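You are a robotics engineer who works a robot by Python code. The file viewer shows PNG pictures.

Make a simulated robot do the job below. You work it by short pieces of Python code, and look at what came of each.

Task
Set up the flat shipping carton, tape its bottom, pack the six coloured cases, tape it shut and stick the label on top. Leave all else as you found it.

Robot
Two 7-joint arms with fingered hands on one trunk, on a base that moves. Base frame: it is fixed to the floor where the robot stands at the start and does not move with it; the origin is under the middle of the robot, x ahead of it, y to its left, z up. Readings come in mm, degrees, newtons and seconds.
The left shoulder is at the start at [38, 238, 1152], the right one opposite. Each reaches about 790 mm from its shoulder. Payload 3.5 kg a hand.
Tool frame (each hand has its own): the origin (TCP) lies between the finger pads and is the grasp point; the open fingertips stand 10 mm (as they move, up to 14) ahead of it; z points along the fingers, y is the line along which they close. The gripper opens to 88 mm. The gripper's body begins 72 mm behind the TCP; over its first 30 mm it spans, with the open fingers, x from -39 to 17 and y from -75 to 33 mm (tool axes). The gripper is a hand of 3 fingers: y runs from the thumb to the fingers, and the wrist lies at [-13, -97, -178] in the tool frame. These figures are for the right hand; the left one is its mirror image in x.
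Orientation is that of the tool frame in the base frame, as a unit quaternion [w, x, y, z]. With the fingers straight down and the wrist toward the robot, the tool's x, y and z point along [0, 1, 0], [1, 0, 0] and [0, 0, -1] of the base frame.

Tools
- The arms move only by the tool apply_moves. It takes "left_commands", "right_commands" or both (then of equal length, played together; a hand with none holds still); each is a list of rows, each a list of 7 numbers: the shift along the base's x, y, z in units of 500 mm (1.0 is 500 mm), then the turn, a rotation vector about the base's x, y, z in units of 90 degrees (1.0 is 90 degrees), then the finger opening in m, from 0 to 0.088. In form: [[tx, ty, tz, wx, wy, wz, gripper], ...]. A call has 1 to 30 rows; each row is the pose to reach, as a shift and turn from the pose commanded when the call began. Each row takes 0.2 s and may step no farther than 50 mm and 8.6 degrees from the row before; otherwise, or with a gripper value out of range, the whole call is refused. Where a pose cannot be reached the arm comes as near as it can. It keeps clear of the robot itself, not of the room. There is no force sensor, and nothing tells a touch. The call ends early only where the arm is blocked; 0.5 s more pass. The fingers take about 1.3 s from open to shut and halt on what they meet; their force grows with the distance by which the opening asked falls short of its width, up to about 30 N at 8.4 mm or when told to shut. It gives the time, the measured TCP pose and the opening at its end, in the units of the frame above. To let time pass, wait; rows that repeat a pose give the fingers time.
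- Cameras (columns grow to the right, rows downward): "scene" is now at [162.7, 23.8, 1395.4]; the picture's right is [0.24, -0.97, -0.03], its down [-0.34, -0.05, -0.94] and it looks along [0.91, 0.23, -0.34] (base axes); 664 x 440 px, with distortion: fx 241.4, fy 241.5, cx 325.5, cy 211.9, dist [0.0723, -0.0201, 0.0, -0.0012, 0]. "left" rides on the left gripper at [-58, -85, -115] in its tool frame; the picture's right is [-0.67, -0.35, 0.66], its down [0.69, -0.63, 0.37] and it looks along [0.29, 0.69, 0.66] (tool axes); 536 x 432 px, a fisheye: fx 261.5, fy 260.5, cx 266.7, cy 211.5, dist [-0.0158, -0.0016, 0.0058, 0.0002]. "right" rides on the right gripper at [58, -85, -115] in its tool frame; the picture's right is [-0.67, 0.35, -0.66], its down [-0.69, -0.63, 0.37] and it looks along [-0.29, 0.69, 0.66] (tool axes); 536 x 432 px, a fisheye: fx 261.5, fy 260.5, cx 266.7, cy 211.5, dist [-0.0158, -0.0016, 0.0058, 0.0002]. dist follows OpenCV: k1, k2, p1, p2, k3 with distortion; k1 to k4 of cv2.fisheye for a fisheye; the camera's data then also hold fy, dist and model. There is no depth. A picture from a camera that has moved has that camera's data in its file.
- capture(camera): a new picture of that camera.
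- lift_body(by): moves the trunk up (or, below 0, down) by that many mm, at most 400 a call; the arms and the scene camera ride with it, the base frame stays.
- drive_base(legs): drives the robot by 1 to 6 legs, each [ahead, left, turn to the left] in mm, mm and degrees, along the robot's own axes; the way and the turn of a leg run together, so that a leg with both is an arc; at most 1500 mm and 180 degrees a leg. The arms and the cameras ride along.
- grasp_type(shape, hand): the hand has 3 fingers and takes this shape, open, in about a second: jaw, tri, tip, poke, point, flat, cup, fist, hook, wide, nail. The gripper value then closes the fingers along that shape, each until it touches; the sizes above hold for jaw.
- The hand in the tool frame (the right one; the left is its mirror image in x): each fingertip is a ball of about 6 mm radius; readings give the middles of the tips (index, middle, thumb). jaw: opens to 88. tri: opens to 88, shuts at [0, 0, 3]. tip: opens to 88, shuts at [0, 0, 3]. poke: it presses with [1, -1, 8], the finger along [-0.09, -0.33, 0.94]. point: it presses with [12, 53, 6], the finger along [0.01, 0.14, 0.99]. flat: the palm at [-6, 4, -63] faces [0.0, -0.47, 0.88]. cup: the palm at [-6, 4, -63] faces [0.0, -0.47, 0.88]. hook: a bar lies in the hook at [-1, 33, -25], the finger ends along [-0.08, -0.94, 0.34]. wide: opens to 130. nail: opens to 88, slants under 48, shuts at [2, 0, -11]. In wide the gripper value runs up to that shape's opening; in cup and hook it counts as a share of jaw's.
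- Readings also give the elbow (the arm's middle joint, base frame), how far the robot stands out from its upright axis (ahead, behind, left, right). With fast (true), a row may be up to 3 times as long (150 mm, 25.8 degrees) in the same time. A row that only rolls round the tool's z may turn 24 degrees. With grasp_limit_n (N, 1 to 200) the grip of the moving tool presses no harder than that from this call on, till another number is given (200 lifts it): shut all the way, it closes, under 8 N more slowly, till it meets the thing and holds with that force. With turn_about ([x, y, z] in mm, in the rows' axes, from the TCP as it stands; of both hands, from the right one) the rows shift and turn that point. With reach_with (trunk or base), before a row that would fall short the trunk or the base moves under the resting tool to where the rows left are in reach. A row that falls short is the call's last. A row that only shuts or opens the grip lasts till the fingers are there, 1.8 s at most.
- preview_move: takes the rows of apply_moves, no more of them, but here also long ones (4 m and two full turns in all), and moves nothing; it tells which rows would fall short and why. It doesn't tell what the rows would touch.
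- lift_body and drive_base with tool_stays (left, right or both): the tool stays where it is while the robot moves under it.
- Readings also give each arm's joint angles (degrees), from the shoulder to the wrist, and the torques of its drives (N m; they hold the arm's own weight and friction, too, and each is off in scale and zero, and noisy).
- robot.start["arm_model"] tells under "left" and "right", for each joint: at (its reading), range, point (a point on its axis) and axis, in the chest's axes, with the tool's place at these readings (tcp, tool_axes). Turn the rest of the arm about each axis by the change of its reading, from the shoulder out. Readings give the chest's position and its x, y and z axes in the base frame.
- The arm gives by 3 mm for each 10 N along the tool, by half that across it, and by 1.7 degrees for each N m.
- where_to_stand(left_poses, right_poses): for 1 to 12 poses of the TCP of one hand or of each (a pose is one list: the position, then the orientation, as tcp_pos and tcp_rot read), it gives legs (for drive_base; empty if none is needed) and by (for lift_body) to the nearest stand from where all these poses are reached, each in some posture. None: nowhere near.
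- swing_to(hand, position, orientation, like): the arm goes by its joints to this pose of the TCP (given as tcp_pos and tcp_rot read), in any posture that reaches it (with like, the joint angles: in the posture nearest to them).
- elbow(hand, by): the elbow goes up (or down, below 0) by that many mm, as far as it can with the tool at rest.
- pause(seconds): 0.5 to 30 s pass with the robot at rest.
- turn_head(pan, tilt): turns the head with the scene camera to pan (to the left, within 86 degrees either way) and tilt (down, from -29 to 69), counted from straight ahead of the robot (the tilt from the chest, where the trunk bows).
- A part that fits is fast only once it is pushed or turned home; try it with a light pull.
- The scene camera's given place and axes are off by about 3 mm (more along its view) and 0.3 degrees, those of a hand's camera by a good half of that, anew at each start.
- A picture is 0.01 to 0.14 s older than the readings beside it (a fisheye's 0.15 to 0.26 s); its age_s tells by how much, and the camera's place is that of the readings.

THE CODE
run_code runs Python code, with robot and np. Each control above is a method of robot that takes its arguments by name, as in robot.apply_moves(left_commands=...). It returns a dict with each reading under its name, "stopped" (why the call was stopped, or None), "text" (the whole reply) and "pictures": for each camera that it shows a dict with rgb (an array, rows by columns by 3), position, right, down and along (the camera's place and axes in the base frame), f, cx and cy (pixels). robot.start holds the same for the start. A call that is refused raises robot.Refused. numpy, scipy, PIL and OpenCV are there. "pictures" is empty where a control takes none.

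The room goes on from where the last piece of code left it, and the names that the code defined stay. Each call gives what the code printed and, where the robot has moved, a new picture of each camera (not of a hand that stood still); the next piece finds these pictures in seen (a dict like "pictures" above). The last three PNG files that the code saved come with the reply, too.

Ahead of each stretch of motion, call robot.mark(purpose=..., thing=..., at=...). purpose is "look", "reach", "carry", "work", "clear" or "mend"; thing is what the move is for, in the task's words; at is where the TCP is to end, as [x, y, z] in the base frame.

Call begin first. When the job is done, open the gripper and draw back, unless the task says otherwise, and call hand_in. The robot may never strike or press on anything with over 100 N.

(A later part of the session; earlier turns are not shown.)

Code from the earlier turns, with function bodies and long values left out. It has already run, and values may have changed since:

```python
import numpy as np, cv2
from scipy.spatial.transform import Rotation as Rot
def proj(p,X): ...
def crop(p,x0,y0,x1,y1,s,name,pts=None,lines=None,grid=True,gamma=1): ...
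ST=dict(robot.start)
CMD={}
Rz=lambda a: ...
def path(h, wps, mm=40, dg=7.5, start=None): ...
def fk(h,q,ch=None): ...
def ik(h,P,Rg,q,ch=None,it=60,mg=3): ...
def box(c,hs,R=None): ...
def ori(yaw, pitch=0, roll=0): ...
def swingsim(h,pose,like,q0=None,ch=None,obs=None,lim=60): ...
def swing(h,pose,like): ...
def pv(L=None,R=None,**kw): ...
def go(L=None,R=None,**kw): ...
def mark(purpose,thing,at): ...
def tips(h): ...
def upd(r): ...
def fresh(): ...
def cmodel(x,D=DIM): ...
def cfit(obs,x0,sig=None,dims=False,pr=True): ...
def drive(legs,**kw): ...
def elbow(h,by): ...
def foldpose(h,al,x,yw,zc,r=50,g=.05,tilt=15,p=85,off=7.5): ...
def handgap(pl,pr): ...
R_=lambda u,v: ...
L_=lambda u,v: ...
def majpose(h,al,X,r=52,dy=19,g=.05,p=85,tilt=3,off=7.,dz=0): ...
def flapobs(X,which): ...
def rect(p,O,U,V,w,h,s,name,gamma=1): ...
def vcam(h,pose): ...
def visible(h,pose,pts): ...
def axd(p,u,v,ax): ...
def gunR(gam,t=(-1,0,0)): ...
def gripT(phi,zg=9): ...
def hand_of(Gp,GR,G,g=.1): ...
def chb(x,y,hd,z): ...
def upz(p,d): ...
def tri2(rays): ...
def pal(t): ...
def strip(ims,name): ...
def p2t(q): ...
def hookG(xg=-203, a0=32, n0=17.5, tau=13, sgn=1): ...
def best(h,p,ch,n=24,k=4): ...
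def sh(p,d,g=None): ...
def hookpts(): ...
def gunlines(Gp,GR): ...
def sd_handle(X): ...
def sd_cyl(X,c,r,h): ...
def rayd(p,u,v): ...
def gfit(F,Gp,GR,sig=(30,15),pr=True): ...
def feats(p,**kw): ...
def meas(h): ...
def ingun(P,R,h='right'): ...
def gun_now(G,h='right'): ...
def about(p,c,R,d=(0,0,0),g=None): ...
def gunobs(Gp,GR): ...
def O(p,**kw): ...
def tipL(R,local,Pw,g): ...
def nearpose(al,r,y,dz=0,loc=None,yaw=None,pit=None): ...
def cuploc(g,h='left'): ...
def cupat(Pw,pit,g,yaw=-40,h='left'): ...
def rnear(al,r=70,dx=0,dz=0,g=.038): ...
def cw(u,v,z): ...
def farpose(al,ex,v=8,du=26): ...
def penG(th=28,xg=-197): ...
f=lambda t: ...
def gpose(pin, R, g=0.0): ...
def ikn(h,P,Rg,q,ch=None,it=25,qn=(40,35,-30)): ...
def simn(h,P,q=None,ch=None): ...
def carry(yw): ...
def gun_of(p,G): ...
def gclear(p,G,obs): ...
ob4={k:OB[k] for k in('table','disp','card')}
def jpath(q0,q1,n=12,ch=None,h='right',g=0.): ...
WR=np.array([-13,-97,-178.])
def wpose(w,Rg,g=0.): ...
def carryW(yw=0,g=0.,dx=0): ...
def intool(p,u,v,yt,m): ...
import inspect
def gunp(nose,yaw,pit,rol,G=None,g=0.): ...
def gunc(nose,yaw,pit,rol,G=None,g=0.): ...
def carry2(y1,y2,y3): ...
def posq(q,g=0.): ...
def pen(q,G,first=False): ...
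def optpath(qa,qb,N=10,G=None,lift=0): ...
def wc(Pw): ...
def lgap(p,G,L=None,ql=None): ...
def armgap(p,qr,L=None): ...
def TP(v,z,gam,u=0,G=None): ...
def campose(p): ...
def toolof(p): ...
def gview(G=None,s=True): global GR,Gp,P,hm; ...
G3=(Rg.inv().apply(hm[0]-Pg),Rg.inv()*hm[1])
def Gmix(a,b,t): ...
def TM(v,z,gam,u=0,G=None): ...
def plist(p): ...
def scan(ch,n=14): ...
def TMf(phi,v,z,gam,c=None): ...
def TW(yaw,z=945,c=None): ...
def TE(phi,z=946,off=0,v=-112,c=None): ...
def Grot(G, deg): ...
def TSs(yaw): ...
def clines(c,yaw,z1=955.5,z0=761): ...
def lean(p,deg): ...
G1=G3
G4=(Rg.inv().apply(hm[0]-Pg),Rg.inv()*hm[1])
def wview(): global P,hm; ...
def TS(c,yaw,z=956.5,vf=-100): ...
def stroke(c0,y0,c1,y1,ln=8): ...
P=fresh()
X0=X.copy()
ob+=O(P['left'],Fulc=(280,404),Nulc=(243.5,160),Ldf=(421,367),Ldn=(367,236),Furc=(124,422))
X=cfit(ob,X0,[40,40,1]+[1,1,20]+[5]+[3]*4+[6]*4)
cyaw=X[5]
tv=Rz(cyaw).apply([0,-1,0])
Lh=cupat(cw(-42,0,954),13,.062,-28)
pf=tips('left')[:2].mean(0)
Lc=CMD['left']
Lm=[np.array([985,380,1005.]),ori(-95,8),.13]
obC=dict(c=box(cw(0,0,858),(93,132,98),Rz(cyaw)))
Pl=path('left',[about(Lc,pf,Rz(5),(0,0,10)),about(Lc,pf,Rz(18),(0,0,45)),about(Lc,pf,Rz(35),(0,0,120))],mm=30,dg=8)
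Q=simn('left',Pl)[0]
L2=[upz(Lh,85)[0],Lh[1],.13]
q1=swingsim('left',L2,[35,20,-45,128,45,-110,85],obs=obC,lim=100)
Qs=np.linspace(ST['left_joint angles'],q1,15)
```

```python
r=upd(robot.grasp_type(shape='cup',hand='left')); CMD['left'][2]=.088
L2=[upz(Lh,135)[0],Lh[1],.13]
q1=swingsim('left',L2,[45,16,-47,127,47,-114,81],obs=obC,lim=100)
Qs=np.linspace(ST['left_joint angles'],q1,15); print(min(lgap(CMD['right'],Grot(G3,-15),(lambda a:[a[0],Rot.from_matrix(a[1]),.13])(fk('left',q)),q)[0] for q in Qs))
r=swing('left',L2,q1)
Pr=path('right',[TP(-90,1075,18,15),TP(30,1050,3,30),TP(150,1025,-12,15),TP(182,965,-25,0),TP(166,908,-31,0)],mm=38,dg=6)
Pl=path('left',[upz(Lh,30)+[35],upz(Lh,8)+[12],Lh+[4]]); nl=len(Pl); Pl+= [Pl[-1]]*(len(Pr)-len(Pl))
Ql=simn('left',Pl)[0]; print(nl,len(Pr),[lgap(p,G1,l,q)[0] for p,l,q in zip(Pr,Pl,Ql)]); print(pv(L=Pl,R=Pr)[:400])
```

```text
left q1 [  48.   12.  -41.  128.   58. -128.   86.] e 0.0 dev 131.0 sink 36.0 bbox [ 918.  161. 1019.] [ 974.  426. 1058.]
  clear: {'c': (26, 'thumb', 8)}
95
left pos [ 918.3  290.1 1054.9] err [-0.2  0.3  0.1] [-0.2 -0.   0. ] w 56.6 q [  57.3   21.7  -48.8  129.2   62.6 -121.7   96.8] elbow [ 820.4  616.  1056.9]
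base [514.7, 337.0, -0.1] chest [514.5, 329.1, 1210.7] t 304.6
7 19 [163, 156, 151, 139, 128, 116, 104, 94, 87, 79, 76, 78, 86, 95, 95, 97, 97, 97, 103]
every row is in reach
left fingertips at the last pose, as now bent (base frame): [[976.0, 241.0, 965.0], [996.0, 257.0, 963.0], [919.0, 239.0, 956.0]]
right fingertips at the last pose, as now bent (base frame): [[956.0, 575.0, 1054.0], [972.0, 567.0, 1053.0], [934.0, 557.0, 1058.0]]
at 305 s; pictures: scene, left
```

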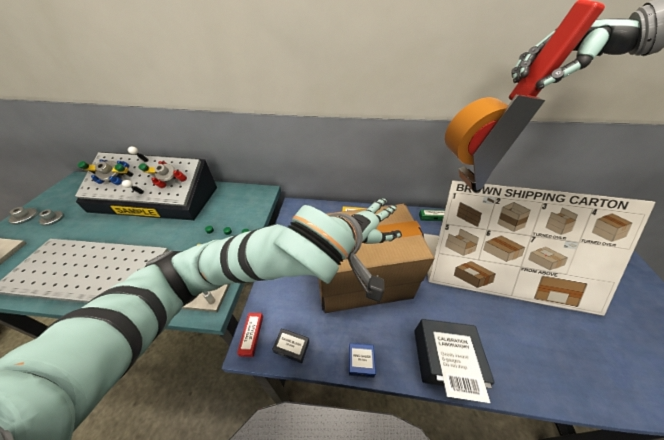

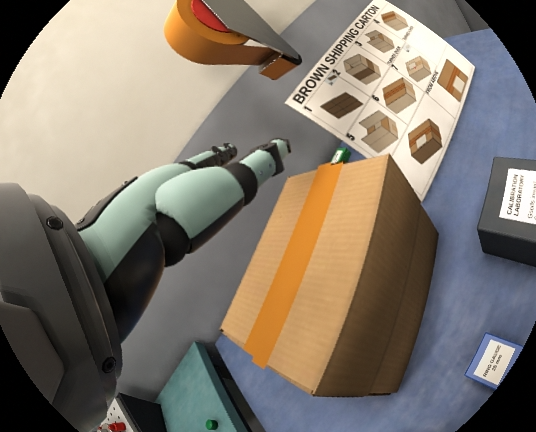

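```python
mark('mend','tape leg on the end wall',Pr[-1][0])
r=go(L=Pl,R=Pr); print(wc(tips('left')).round(1),ST['right_fingertips'])
gview(G4)
```

```text
left pos [917.3 290.3 923.1] err [-1.2  0.5  3.3] [-0.5 -0.9 -0.1] w 41.6 q [ 45.3  25.8 -64.4 120.9  31.6 -93.4  88. ] elbow [ 772.6  647.7 1012.4]
right pos [ 949.   568.7 1058. ] err [-1.8  1.9  0.8] [ 0.2  0.3 -0. ] w 21.9 q [104.9  -2.3 -73.1  63.6  93.2 -89.7  88.8] elbow [ 836.3  243.5 1249.8]
base [514.7, 337.0, -0.1] chest [513.7, 332.3, 1210.8] t 309.0
[[ -66.2   -9.9  959. ]
 [ -43.9    0.8  957.8]
 [-119.    -0.7  959.4]] [[4.2, 9.5, 2.1], [-9.6, 19.7, 2.3], [0.2, -18.9, 0.9]]
roller by hand pose [  0.9 159.4 917.8]
at 309 s; pictures: scene, right, left, a.png, b.png
```

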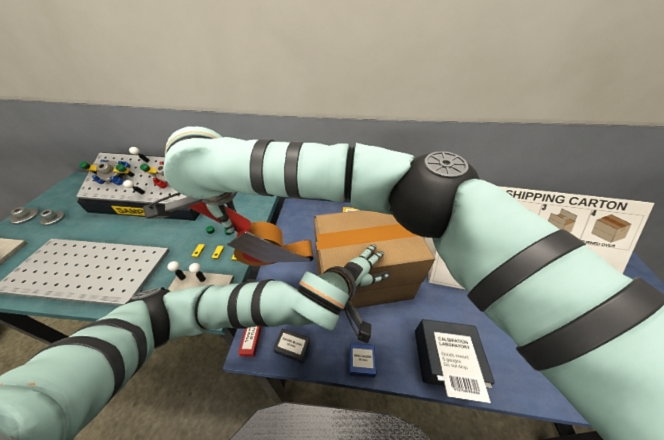

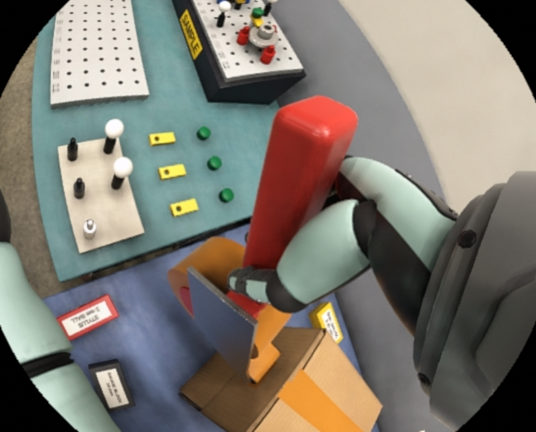

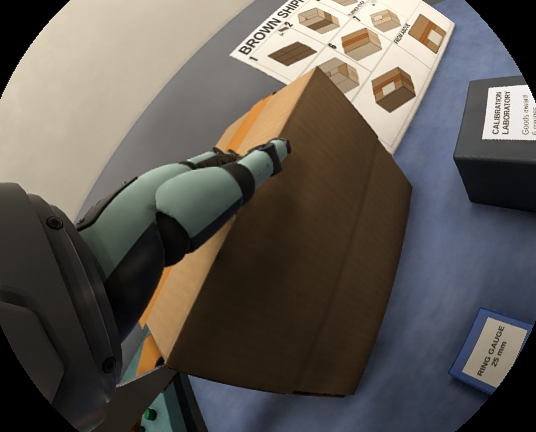

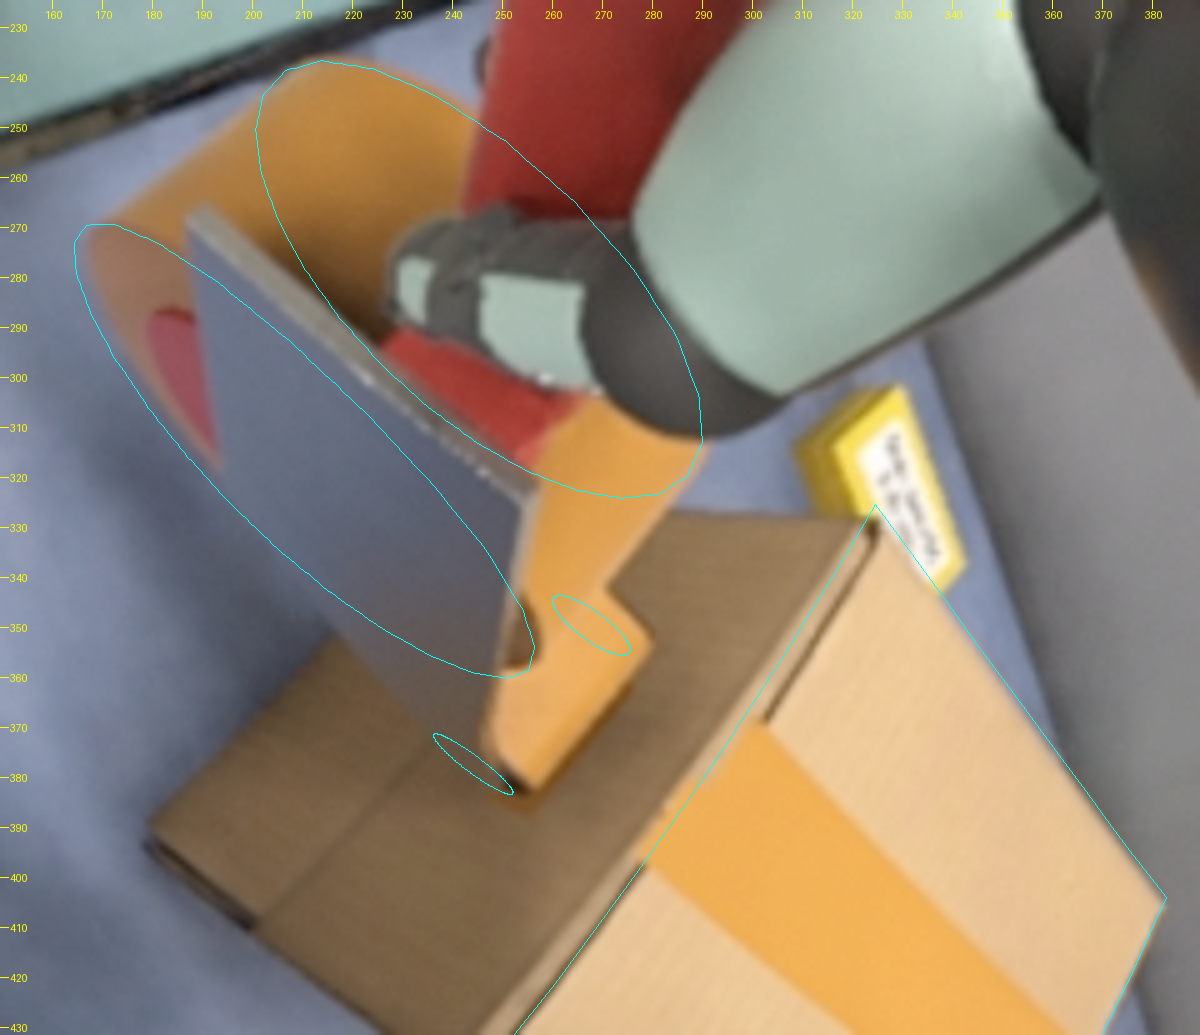

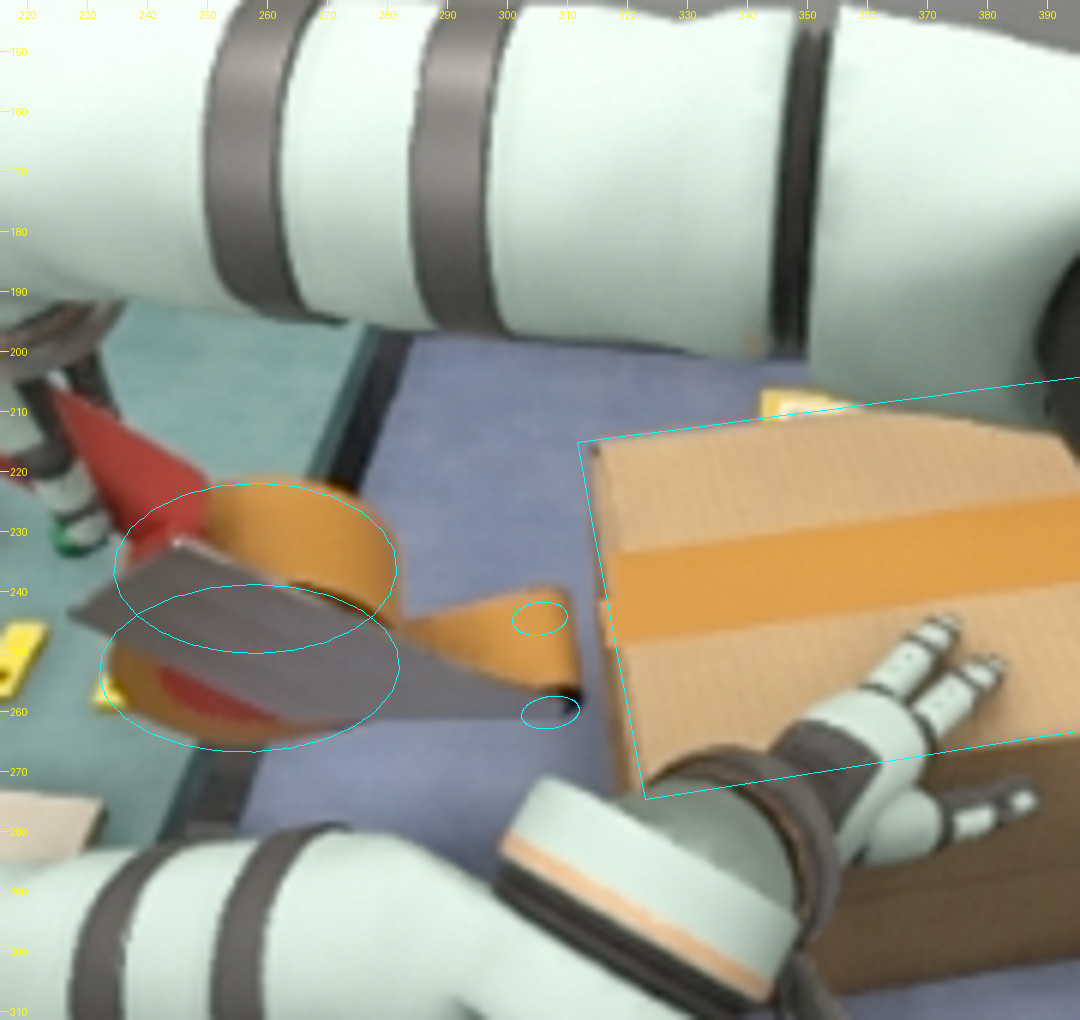

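```python
r=go(R=path('right',[TP(150,902,-32,-3)+[8],TP(139,901,-32,-3)+[5],TP(138.5,928,-32,-3)+[5],TP(138,943,-31,-3)+[5]])); print(ST['right_fingertips']); wview()
```

```text
right pos [ 952.4  542.8 1093.2] err [-2.8  3.8  1. ] [-0.1  0.1  0.1] w 22.2 q [106.5   4.2 -71.2  70.7  97.3 -93.6  90.5] elbow [ 845.9  217.5 1273.7]
base [514.7, 337.0, -0.1] chest [513.8, 332.4, 1210.8] t 312.7
[[6.3, 11.3, 2.2], [-6.0, 20.9, 2.7], [-1.1, -20.0, 1.0]]
at 313 s; pictures: scene, right, a.png, b.png
```

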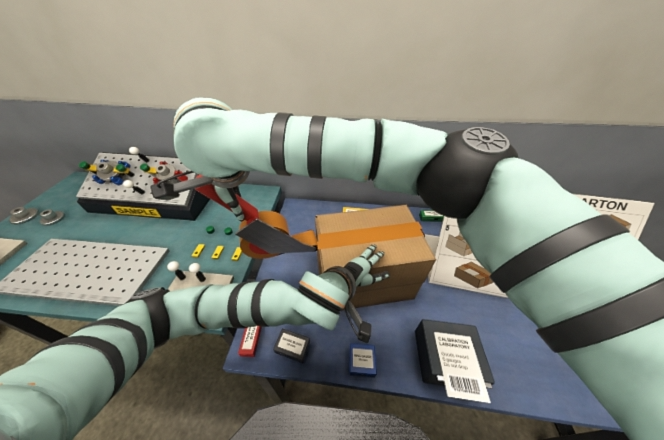

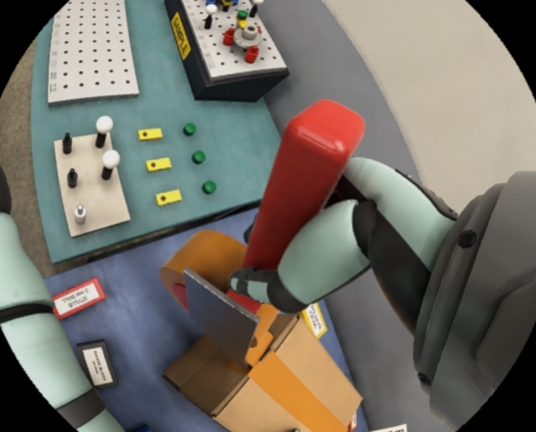

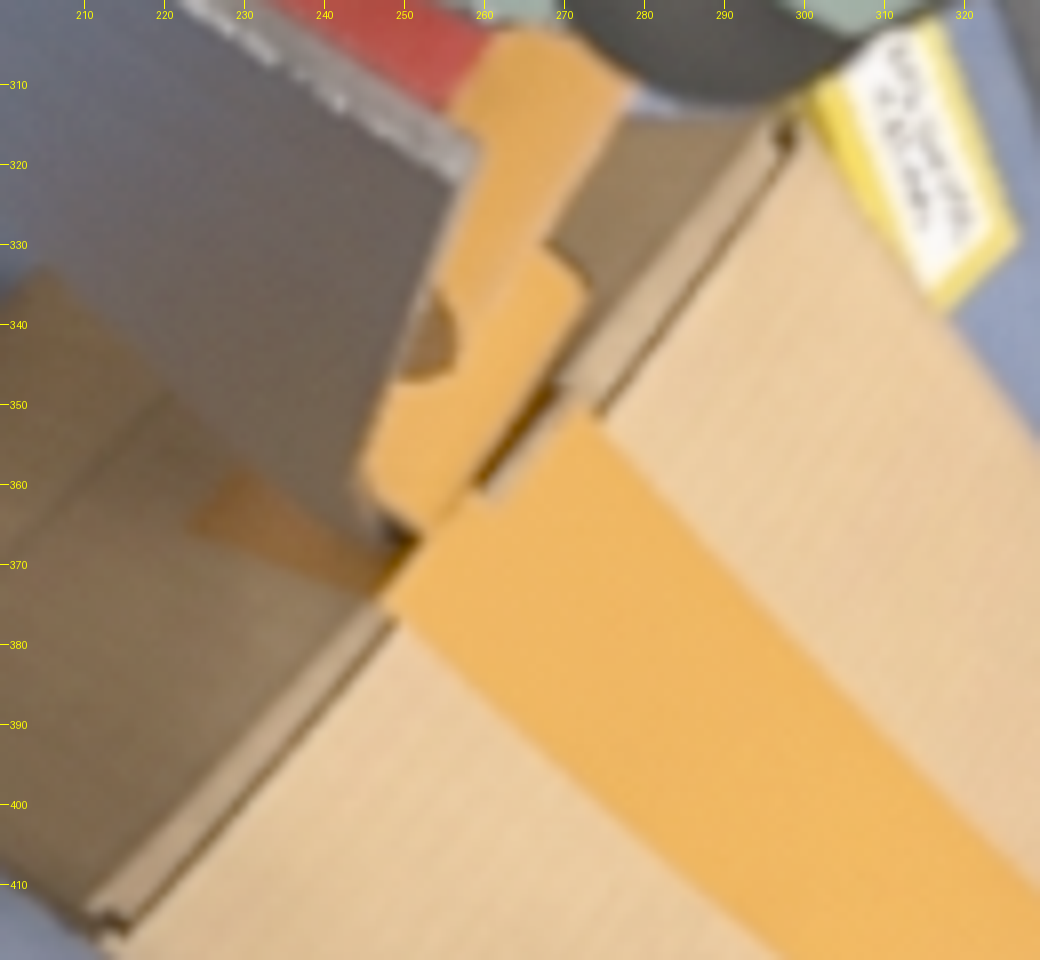

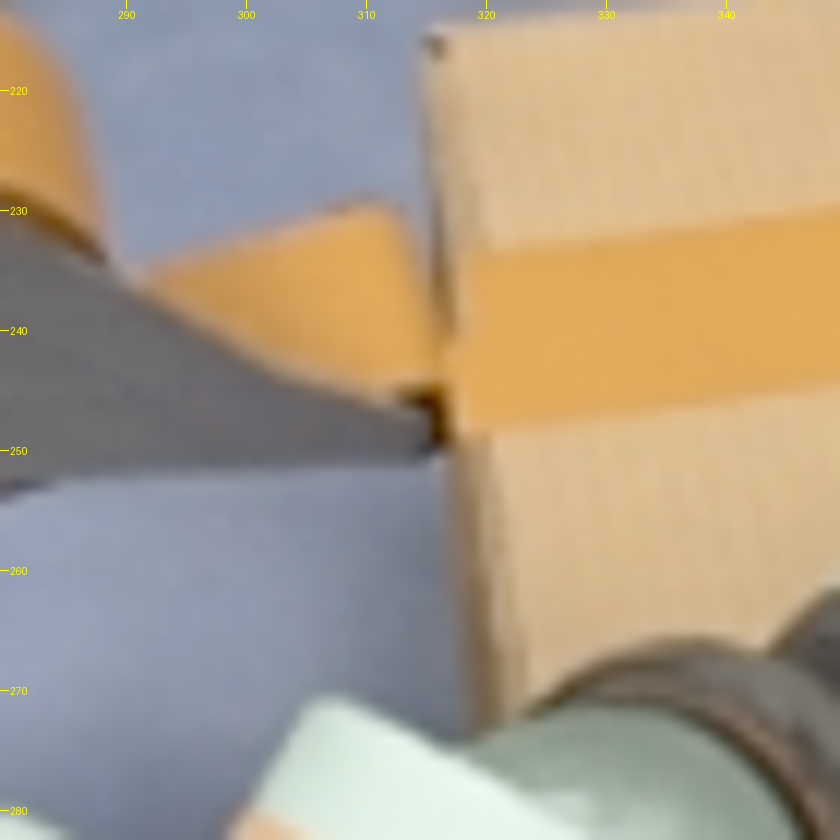

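```python
W=[TP(143,955,-25,-3)+[6],TP(138,966,-17,-3)+[7],TP(124,972,-6,-3)+[9],TP(112,995,0,0)+[18],TP(80,1050,3,25)+[30]]
Pr=path('right',W,dg=5)
mark('carry','tape gun',[705,-82,792])
r=go(R=Pr); print(ST['right_fingertips'])
P=fresh(); hm=toolof(P['right']); Gp,GR=gun_of([hm[0],hm[1],0],G4)
crop(P['right'],150,225,310,400,6,'/tmp/b.png',gamma=.6); crop(P['right'],255,80,375,200,5,'/tmp/c.png',gamma=.7)
c=proj(P['scene'],[Gp])[0].astype(int); print(c); crop(P['scene'],c[0]-75,c[1]-95,c[0]+35,c[1]+15,9,'/tmp/a.png',gamma=.7)
```

```text
right pos [1024.1  387.9 1251.4] err [-1.1  1.5 -1. ] [ 0.1 -0.1  0.1] w 13.8 q [ 93.   38.3 -47.   85.8 111.7 -81.2  72.6] elbow [ 860.8   20.8 1265.6]
base [514.7, 337.0, -0.1] chest [512.3, 330.2, 1212.1] t 318.7
[[3.6, 4.5, -0.3], [-6.8, 2.9, -2.3], [1.6, -7.3, -2.0]]
[340 202]
at 319 s; pictures: scene, right, left, b.png, c.png, a.png
```

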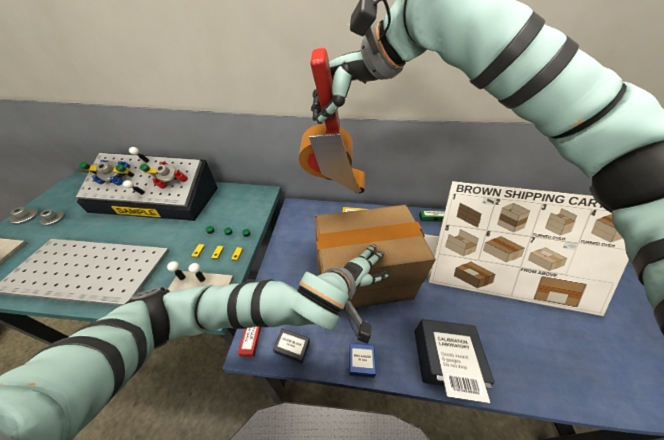

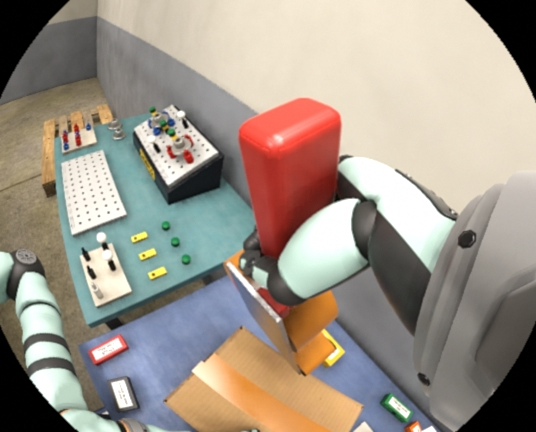

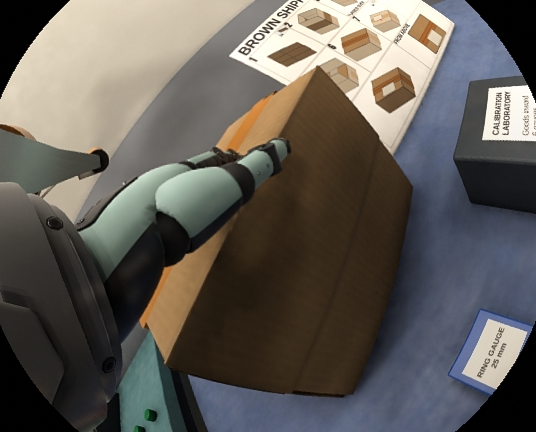

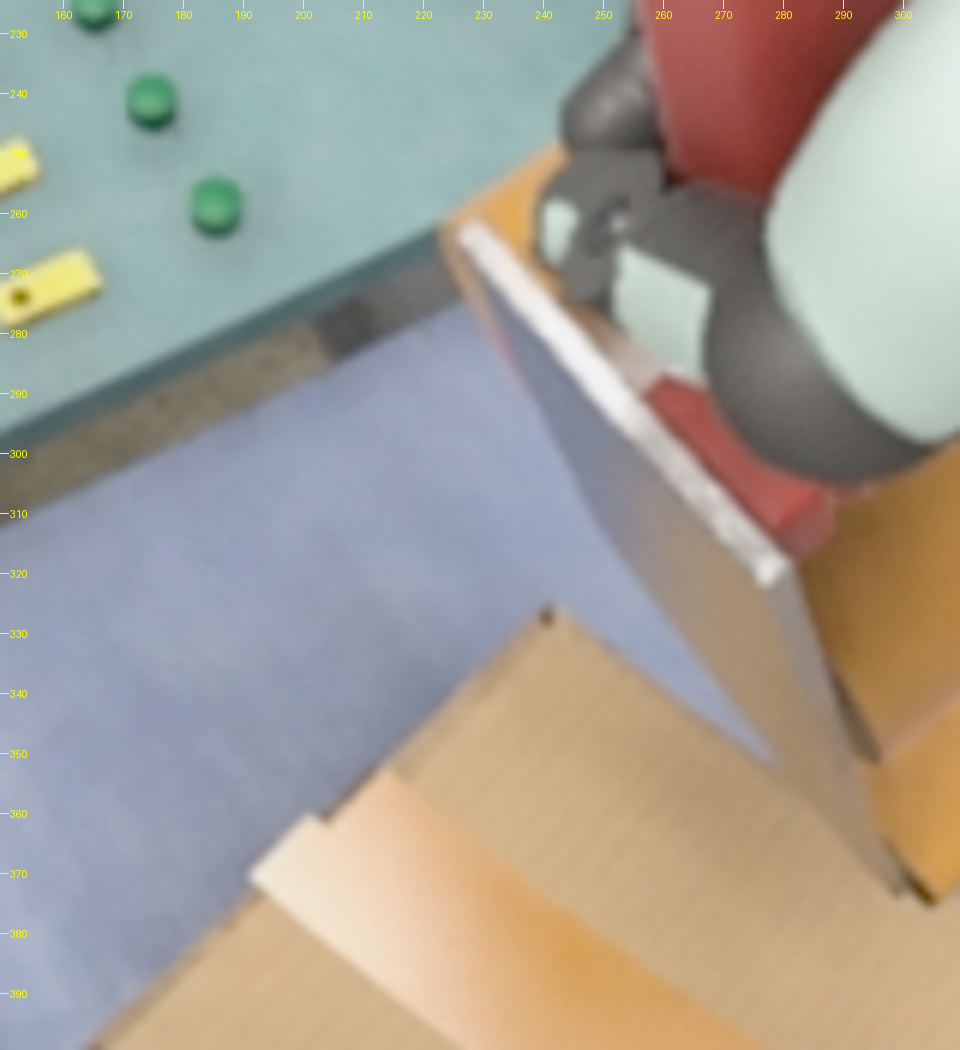

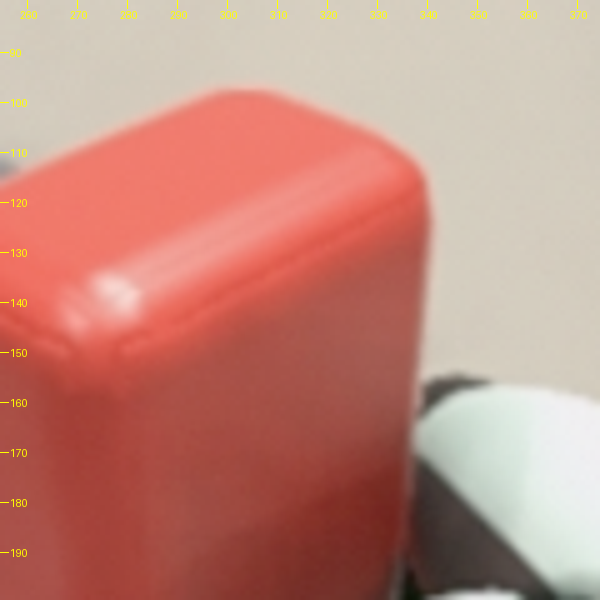

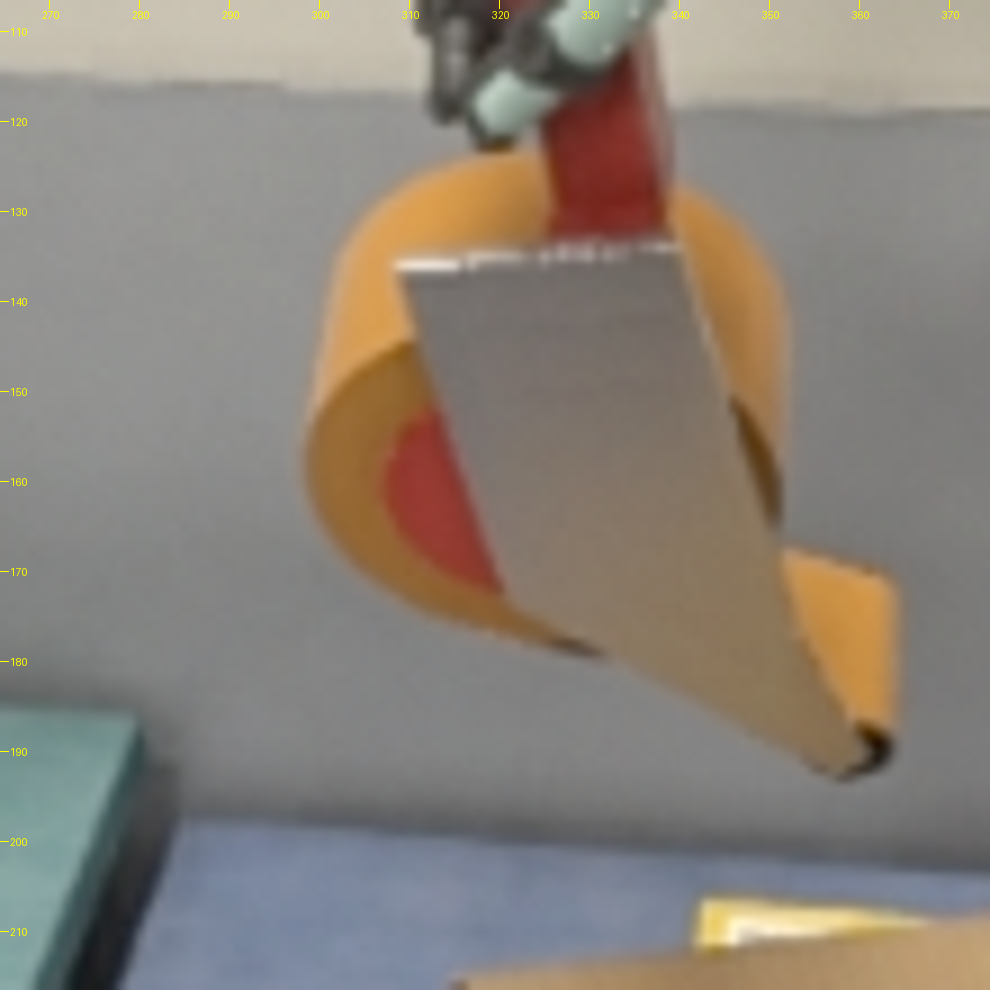

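```python
P0=P; P=fresh()
a=P0['right']['rgb'].astype(float); b=P['right']['rgb'].astype(float); print(np.abs(a-b)[80:390,220:350].mean())
crop(P['right'],200,80,400,390,4,'/tmp/b.png',gamma=.6)
crop(P['scene'],280,20,420,205,6,'/tmp/a.png',gamma=.7)
crop(P['left'],0,90,200,230,5,'/tmp/c.png',gamma=.7)
```

```text
25.93043010752688
at 319 s; pictures: b.png, a.png, c.png
```

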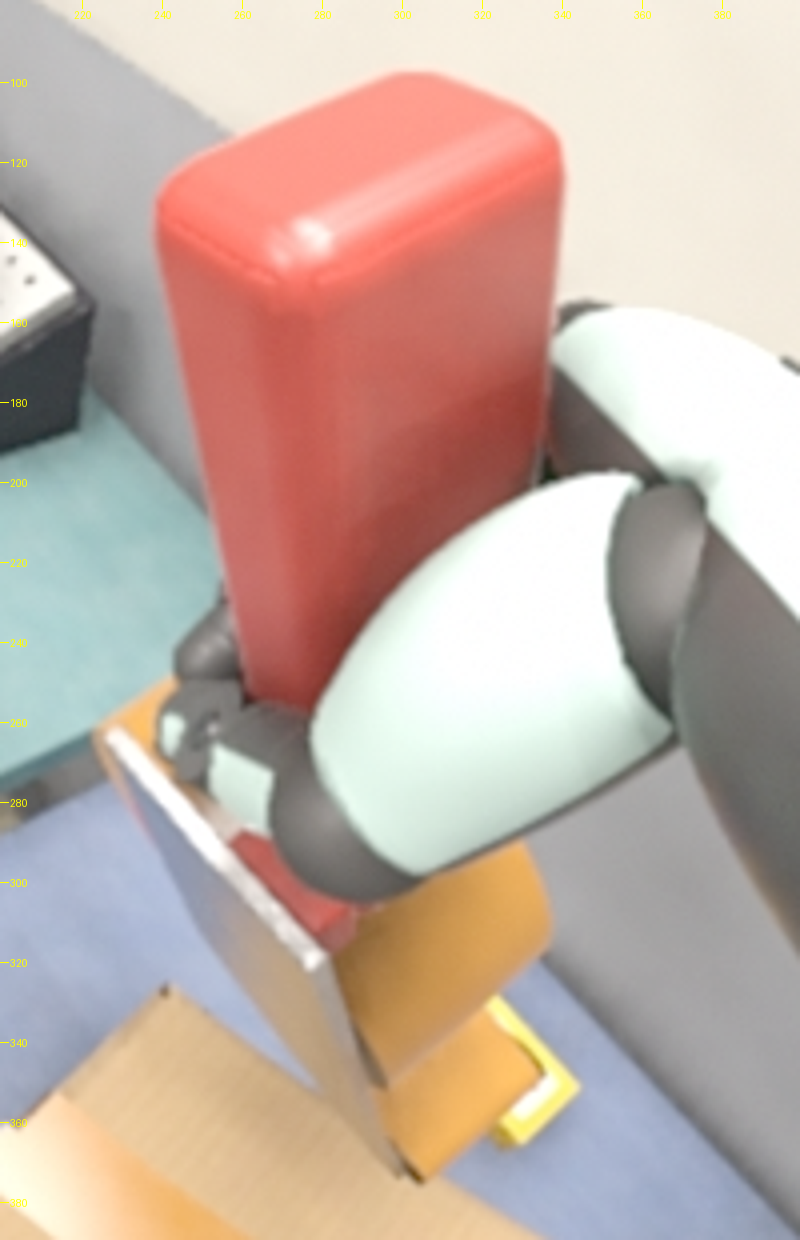

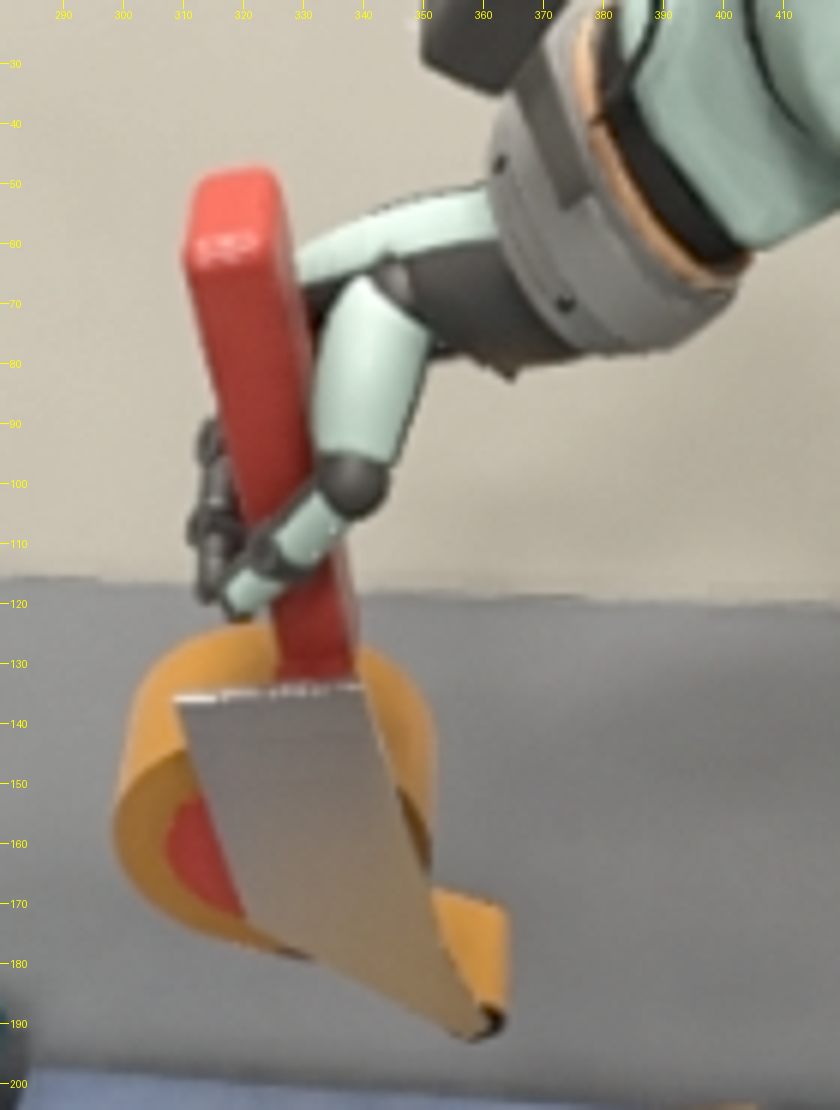

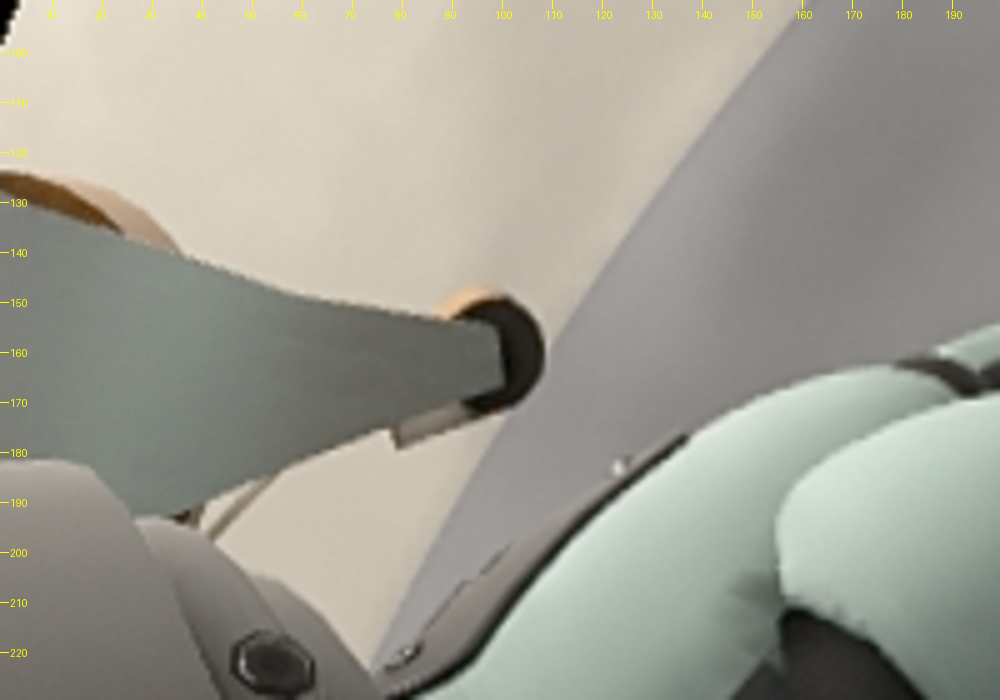

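```python
hm=toolof(P['right'])
F=feats(P['right'],handle=[(238.5,135),(246,180),(256,228),(260,250),(340.5,122),(338,155),(335,195),(268,110),(303,97.5),(325,105)],roll=[(223.5,263),(240,250),(337.3,308),(322,327),(300,348)],roller=[(335.5,348),(320,361),(305,375)])
F+=feats(P['scene'],rim_m=[(298.3,158),(302,168),(312,175.5),(324,178.5),(304,148),(349,156)],rim=[(318,123.5),(307,129),(343,129),(350,136),(352.3,143)],roller=[(364.3,175),(364,186),(361,170)],at_roller_m=[(358.5,189.5)],handle=[(310,63),(316,90),(326,50),(330,70),(338.5,122),(325,125),(320,47.5)])
F+=feats(P['left'],at_roller_m=[(97,161)],roller=[(108.3,160),(96,146.5)],rim=[(20,128),(32,136)])
Gp,GR=gun_of([hm[0],hm[1],0],Grot(G4,-10))
Pg,Rg=gfit(F,Gp+[0,-15,0],GR)
G5=(Rg.inv().apply(hm[0]-Pg),Rg.inv()*hm[1]); print(G5[0],np.degrees((G5[1]*G4[1].inv()).as_rotvec()))
print('tips in gun',Rg.inv().apply(hm[0]+hm[1].apply(ST['right_fingertips'])-Pg).round(1)); print('gun axes in tool',G5[1].inv().apply(np.eye(3)).round(2))
crop(P['right'],200,80,400,390,3,'/tmp/b.png',gamma=.6,lines=gunlines(Pg,Rg))
crop(P['scene'],280,20,420,205,5,'/tmp/a.png',gamma=.7,lines=gunlines(Pg,Rg))
```

```text
roller [1098.5  304.6 1069.3] euler zyx [-25.2  71.2 -25.4]
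[('rhandle', -0.2), ('rhandle', 0.2), ('rhandle', 0.2), ('rhandle', 0.5), ('rhandle', 1.3), ('rhandle', 1.6), ('rhandle', 2.4), ('rhandle', -1.5), ('rhandle', -1.0), ('rhandle', -0.5), ('rroll', -1.1), ('rroll', -0.5), ('rroll', 0.0), ('rroll', -2.4), ('rroll', -1.9), ('rroller', 1.0), ('rroller', -1.1), ('rroller', 0.7), ('srim-', -0.1), ('srim-', -0.2), ('srim-', 0.7), ('srim-', 1.1), ('srim-', -0.0), ('srim-', -3.3), ('srim', 0.7), ('srim', -0.1), ('srim', -1.1), ('srim', -0.6), ('srim', 0.1), ('sroller', 2.7), ('sroller', 1.5), ('sroller', 1.2), ('s@roller-', 1.2), ('shandle', 0.8), ('shandle', 0.8), ('shandle', -0.6), ('shandle', 0.6), ('shandle', 1.4), ('shandle', -1.2), ('shandle', -0.3), ('l@roller-', 2.3), ('lroller', -1.3), ('lroller', 1.7), ('lrim', -3.1), ('lrim', -2.2)]
[-205.3   54.6  -15.9] [-12.4  15.    9.9]
tips in gun [[-207.4   59.   -12.8]
 [-201.5   50.3  -10.8]
 [-209.    50.9  -21.7]]
gun axes in tool [[-0.7  0.2  0.7]
 [ 0.7  0.5  0.6]
 [-0.2  0.9 -0.5]]
at 319 s; pictures: b.png, a.png
```

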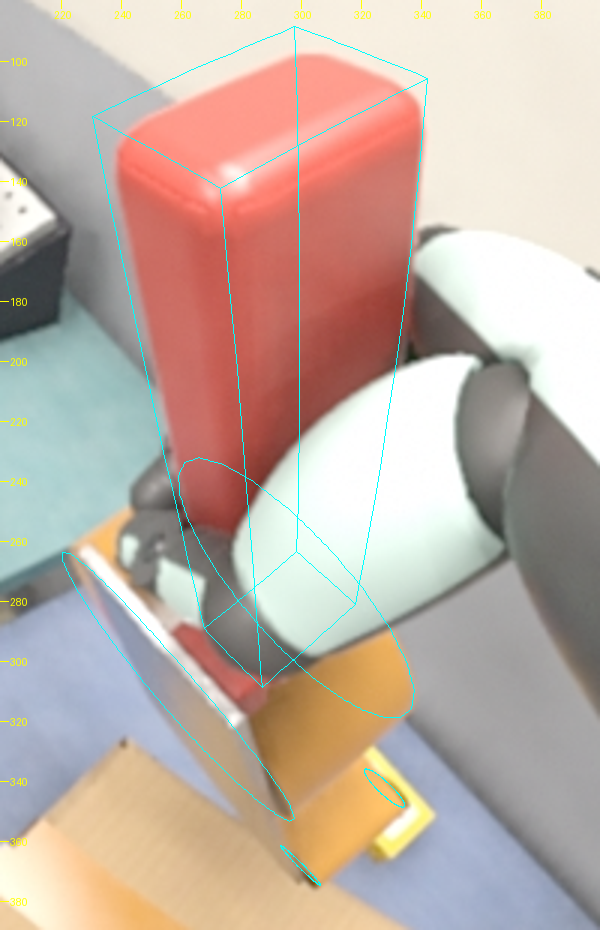

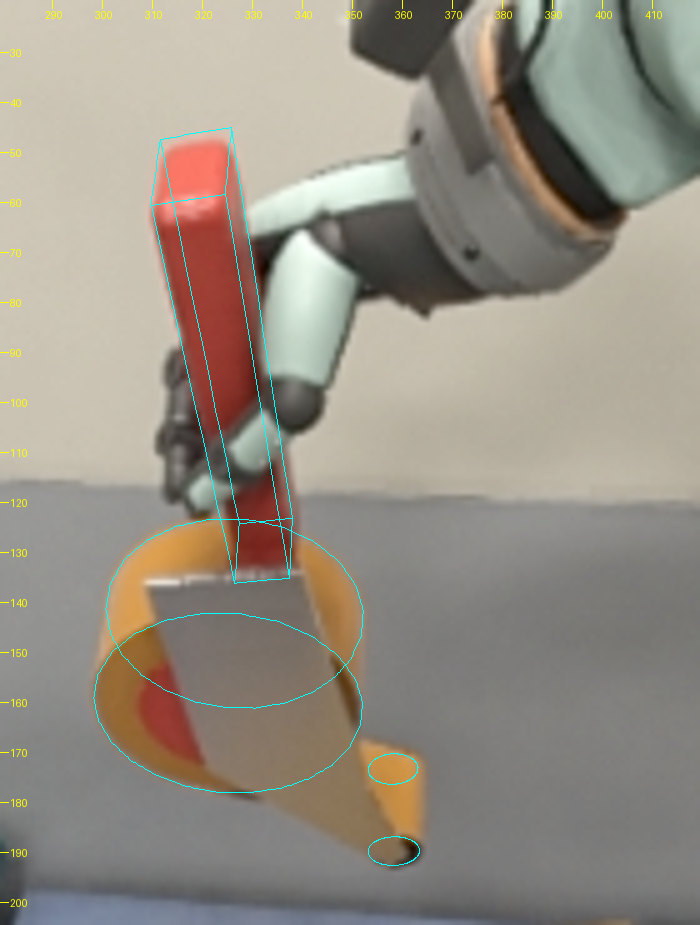

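```python
G1=G5
obL=dict(ob4); obL['carton']=box(cw(0,0,858),(94,133,99),Rz(cyaw)); obL['lhand']=box(cw(-90,40,985),(70,75,30),Rz(cyaw))
for yw0,yw1 in((-18,-25),(-10,-15),(-25,-35)):
    Wd=[gunp((880,-180,760.5),yw0+(yw1-yw0)*min(1,pit/50),pit,0,G5) for pit in(0,10,20,32,44,56,66)]
    q,e=ik('right',Wd[0][0],Wd[0][1],np.array([-28,27,-4,62,-25,120,-21.])); Q,E=simn('right',path('right',Wd[1:],start=Wd[0]),q)
    print(yw0,q.round(),round(e,3),E.max().round(3)); print(Q[1::3].round(),Q[-1].round(),(Wd[-1][0]+Wd[-1][1].apply(WR)).round())
```

```text
-18 [-32.  40.  -9.  70. -30.  94. -12.] 0.0 0.037
[[-41.  48.  -8.  88. -16.  74.   0.]
 [-52.  63.  -4. 108.   5.  51.  14.]
 [-63.  79.  11. 119.  24.  35.  33.]
 [-64.  86.  26. 116.  -3.  29.  89.]] [-63.  89.  28. 112.  -9.  31. 101.] [ 701. -212. 1080.]
-10 [-27.  43.  -9.  59. -41. 109. -15.] 0.0 0.021
[[-38.  51.  -8.  79. -27.  89.   1.]
 [-50.  68.  -4.  99.  -6.  66.  17.]
 [-64.  85.  11. 110.   9.  51.  38.]
 [-62.  87.  24. 108. -15.  45.  87.]] [-59.  90.  25. 105. -20.  47.  97.] [ 709. -242. 1080.]
-25 [-34.  36.  -9.  78. -22.  82. -13.] 0.0 0.044
[[-43.  43.  -8.  95.  -9.  62.  -2.]
 [-51.  54.  -3. 115.  14.  37.  11.]
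 [-57.  67.  11. 127.  36.  15.  29.]
 [-64.  87.  25. 122.  35.  14.  64.]] [-64.  90.  28. 119.  13.  15.  93.] [ 698. -180. 1080.]
at 319 s; pictures: none, as the robot has not moved
```

```python
cands={}
for yw1,rl in((-45,0),(-55,0),(-50,10),(-60,10)):
    Wd=[gunp((880,-180,760.5),-20+(yw1+20)*min(1,pit/50),pit,rl*min(1,pit/50),G5) for pit in(0,10,20,32,42,52)]
    q,e=ik('right',Wd[0][0],Wd[0][1],np.array([-28,27,-4,62,-25,120,-21.])); Q,E=simn('right',path('right',Wd[1:],start=Wd[0]),q)
    print(yw1,rl,E.max().round(3),np.abs(np.diff(Q,axis=0)).max().round()); print(Q[1::3].round(),Q[-1].round(),(Wd[-1][0]+Wd[-1][1].apply(WR)).round(),gclear(Wd[-1],G5,obL)); cands[yw1,rl]=(Wd,Q[-1])
```

```text
-45 0 0.0 12.0
[[-42.  44.  -7.  94. -12.  65.  -0.]
 [-51.  49.  -1. 117.  13.  32.  13.]
 [-50.  50.  10. 131.  36.  -1.  28.]] [-45.  54.  16. 133.  48. -17.  41.] [ 653. -101. 1040.] {'table': -2, 'disp': 57, 'card': 84, 'carton': 172, 'lhand': 227}
-55 0 0.0 16.0
[[-43.  42.  -7.  95. -10.  62.  -1.]
 [-49.  42.  -1. 121.  15.  24.  12.]
 [-42.  33.  11. 135.  35. -19.  28.]] [-34.  33.  17. 138.  44. -41.  45.] [ 671.  -63. 1040.] {'table': -2, 'disp': 58, 'card': 84, 'carton': 166, 'lhand': 202}
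-50 10 0.0 14.0
[[-42.  42.  -7.  94. -11.  66.  -0.]
 [-49.  44.  -2. 118.  15.  32.  11.]
 [-45.  33.  11. 133.  39.  -9.  24.]] [-36.  28.  19. 137.  46. -33.  40.] [ 655.  -68. 1028.] {'table': -2, 'disp': 66, 'card': 88, 'carton': 173, 'lhand': 217}
-60 10 0.0 16.0
[[-42.  40.  -7.  95. -10.  63.  -1.]
 [-48.  37.  -2. 118.  14.  29.   8.]
 [-43.  22.   8. 132.  32.  -8.  16.]
 [-26.  10.  19. 139.  35. -48.  43.]] [-26.  10.  19. 139.  35. -48.  43.] [ 678.  -31. 1028.] {'table': -2, 'disp': 69, 'card': 77, 'carton': 171, 'lhand': 195}
at 319 s; pictures: none, as the robot has not moved
```

```python
Wd,qtd=cands[-55,0]
qn=np.array(ST['right_joint angles'])
QQ2,c=optpath(qtd,qn,7,G5,lift=150); print(c)
for q in QQ2:
    p=posq(q); a,b=gun_of(p,G5); print(q.round(),a.round(),'x',b.apply([1,0,0]).round(2)*100,'y',b.apply([0,1,0]).round(2)*100,gclear(p,G5,obL))
mid2=[posq(q) for q in QQ2[1:-1]][::-1]
Pc_=path('right',mid2+[upz(Wd[-1],25)],mm=38,dg=6); Pd_=path('right',Wd[::-1],start=Pc_[-1],mm=30,dg=6)
print(len(Pc_),len(Pd_),pv(R=Pc_+Pd_))
```

```text
538.9222687421168
[-34.  33.  17. 138.  44. -41.  45.] [ 880. -180.  787.] x [ 35. -50. -79.] y [82. 57.  0.] {'table': -2, 'disp': 58, 'card': 84, 'carton': 166, 'lhand': 202}
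[-16.  41.  16. 137.  59. -56.  53.] [ 964. -110.  836.] x [ 43. -36. -82.] y [70. 71.  6.] {'table': 48, 'disp': 65, 'card': 42, 'carton': 88, 'lhand': 167}
[  2.  48.  13. 137.  73. -67.  58.] [1027.  -34.  914.] x [ 53. -26. -81.] y [54. 84.  8.] {'table': 125, 'disp': 131, 'card': 34, 'carton': 32, 'lhand': 117}
[ 20.  50.   6. 134.  83. -75.  62.] [1066.   44.  976.] x [ 58. -16. -80.] y [36. 93.  8.] {'table': 187, 'disp': 188, 'card': 39, 'carton': 49, 'lhand': 62}
[ 38.  50.  -4. 127.  91. -79.  64.] [1090.  122. 1011.] x [ 58.  -6. -82.] y [21. 98.  7.] {'table': 223, 'disp': 228, 'card': 63, 'carton': 29, 'lhand': 39}
[ 53.  47. -15. 118.  97. -81.  66.] [1098.  195. 1031.] x [ 52.   0. -86.] y [  8. 100.   5.] {'table': 244, 'disp': 253, 'card': 130, 'carton': 47, 'lhand': 50}
[ 67.  44. -26. 108. 103. -81.  68.] [1096.  252. 1043.] x [ 43.   1. -90.] y [ -0. 100.   1.] {'table': 257, 'disp': 276, 'card': 188, 'carton': 61, 'lhand': 44}
[ 80.  41. -36.  97. 107. -81.  70.] [1093.  287. 1054.] x [ 35.  -5. -93.] y [ -2. 100.  -6.] {'table': 270, 'disp': 297, 'card': 224, 'carton': 74, 'lhand': 53}
[ 93.  38. -47.  86. 112. -81.  73.] [1095.  302. 1071.] x [ 29. -14. -95.] y [  2.  99. -14.] {'table': 289, 'disp': 318, 'card': 242, 'carton': 93, 'lhand': 68}
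19 15 every row is in reach
right fingertips at the last pose, as now bent (base frame): [[704.0, -54.0, 775.0], [707.0, -64.0, 778.0], [701.0, -61.0, 767.0]]
at 319 s; pictures: scene
```

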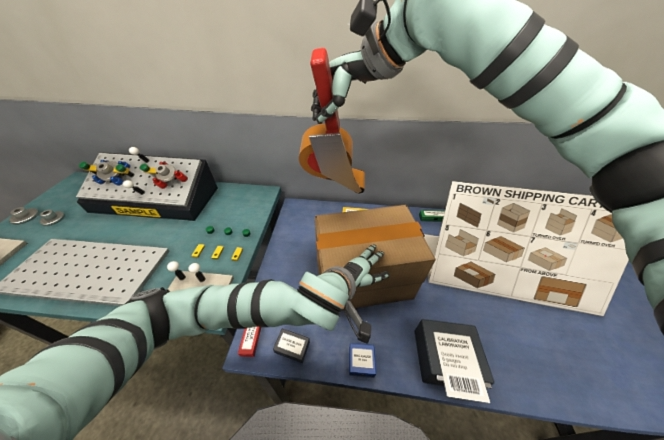

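```python
mid2=[upz(p,d) for p,d in zip(mid2,[5,12,18,22,18,12,8])]
print([gclear(p,G5,obL) for p in mid2[3:]])
r=go(R=path('right',mid2[:4],mm=35,dg=6)); print(ST['right_fingertips'])
P=fresh(); hm=toolof(P['right']); Gp,GR=gun_of([hm[0],hm[1],0],G5)
crop(P['right'],200,80,400,390,3,'/tmp/b.png',gamma=.6,lines=gunlines(Gp,GR))
```

```text
[{'table': 245, 'disp': 243, 'card': 72, 'carton': 50, 'lhand': 59}, {'table': 205, 'disp': 200, 'card': 48, 'carton': 66, 'lhand': 71}, {'table': 137, 'disp': 136, 'card': 40, 'carton': 38, 'lhand': 117}, {'table': 56, 'disp': 71, 'card': 46, 'carton': 88, 'lhand': 170}]
right pos [ 970.4  190.5 1193.5] err [ 0.5 -0.8 -1.9] [-0.  -0.2 -0.1] w 14.4 q [ 46.1  73.2 -18.6 127.7  91.6 -54.3  65.2] elbow [ 705.7 -168.7 1180.9]
base [514.7, 337.0, -0.1] chest [512.7, 330.1, 1212.5] t 321.5
[[4.1, 3.5, -0.6], [-7.3, 1.9, -1.5], [1.9, -6.5, -2.0]]
at 322 s; pictures: scene, right, b.png
```

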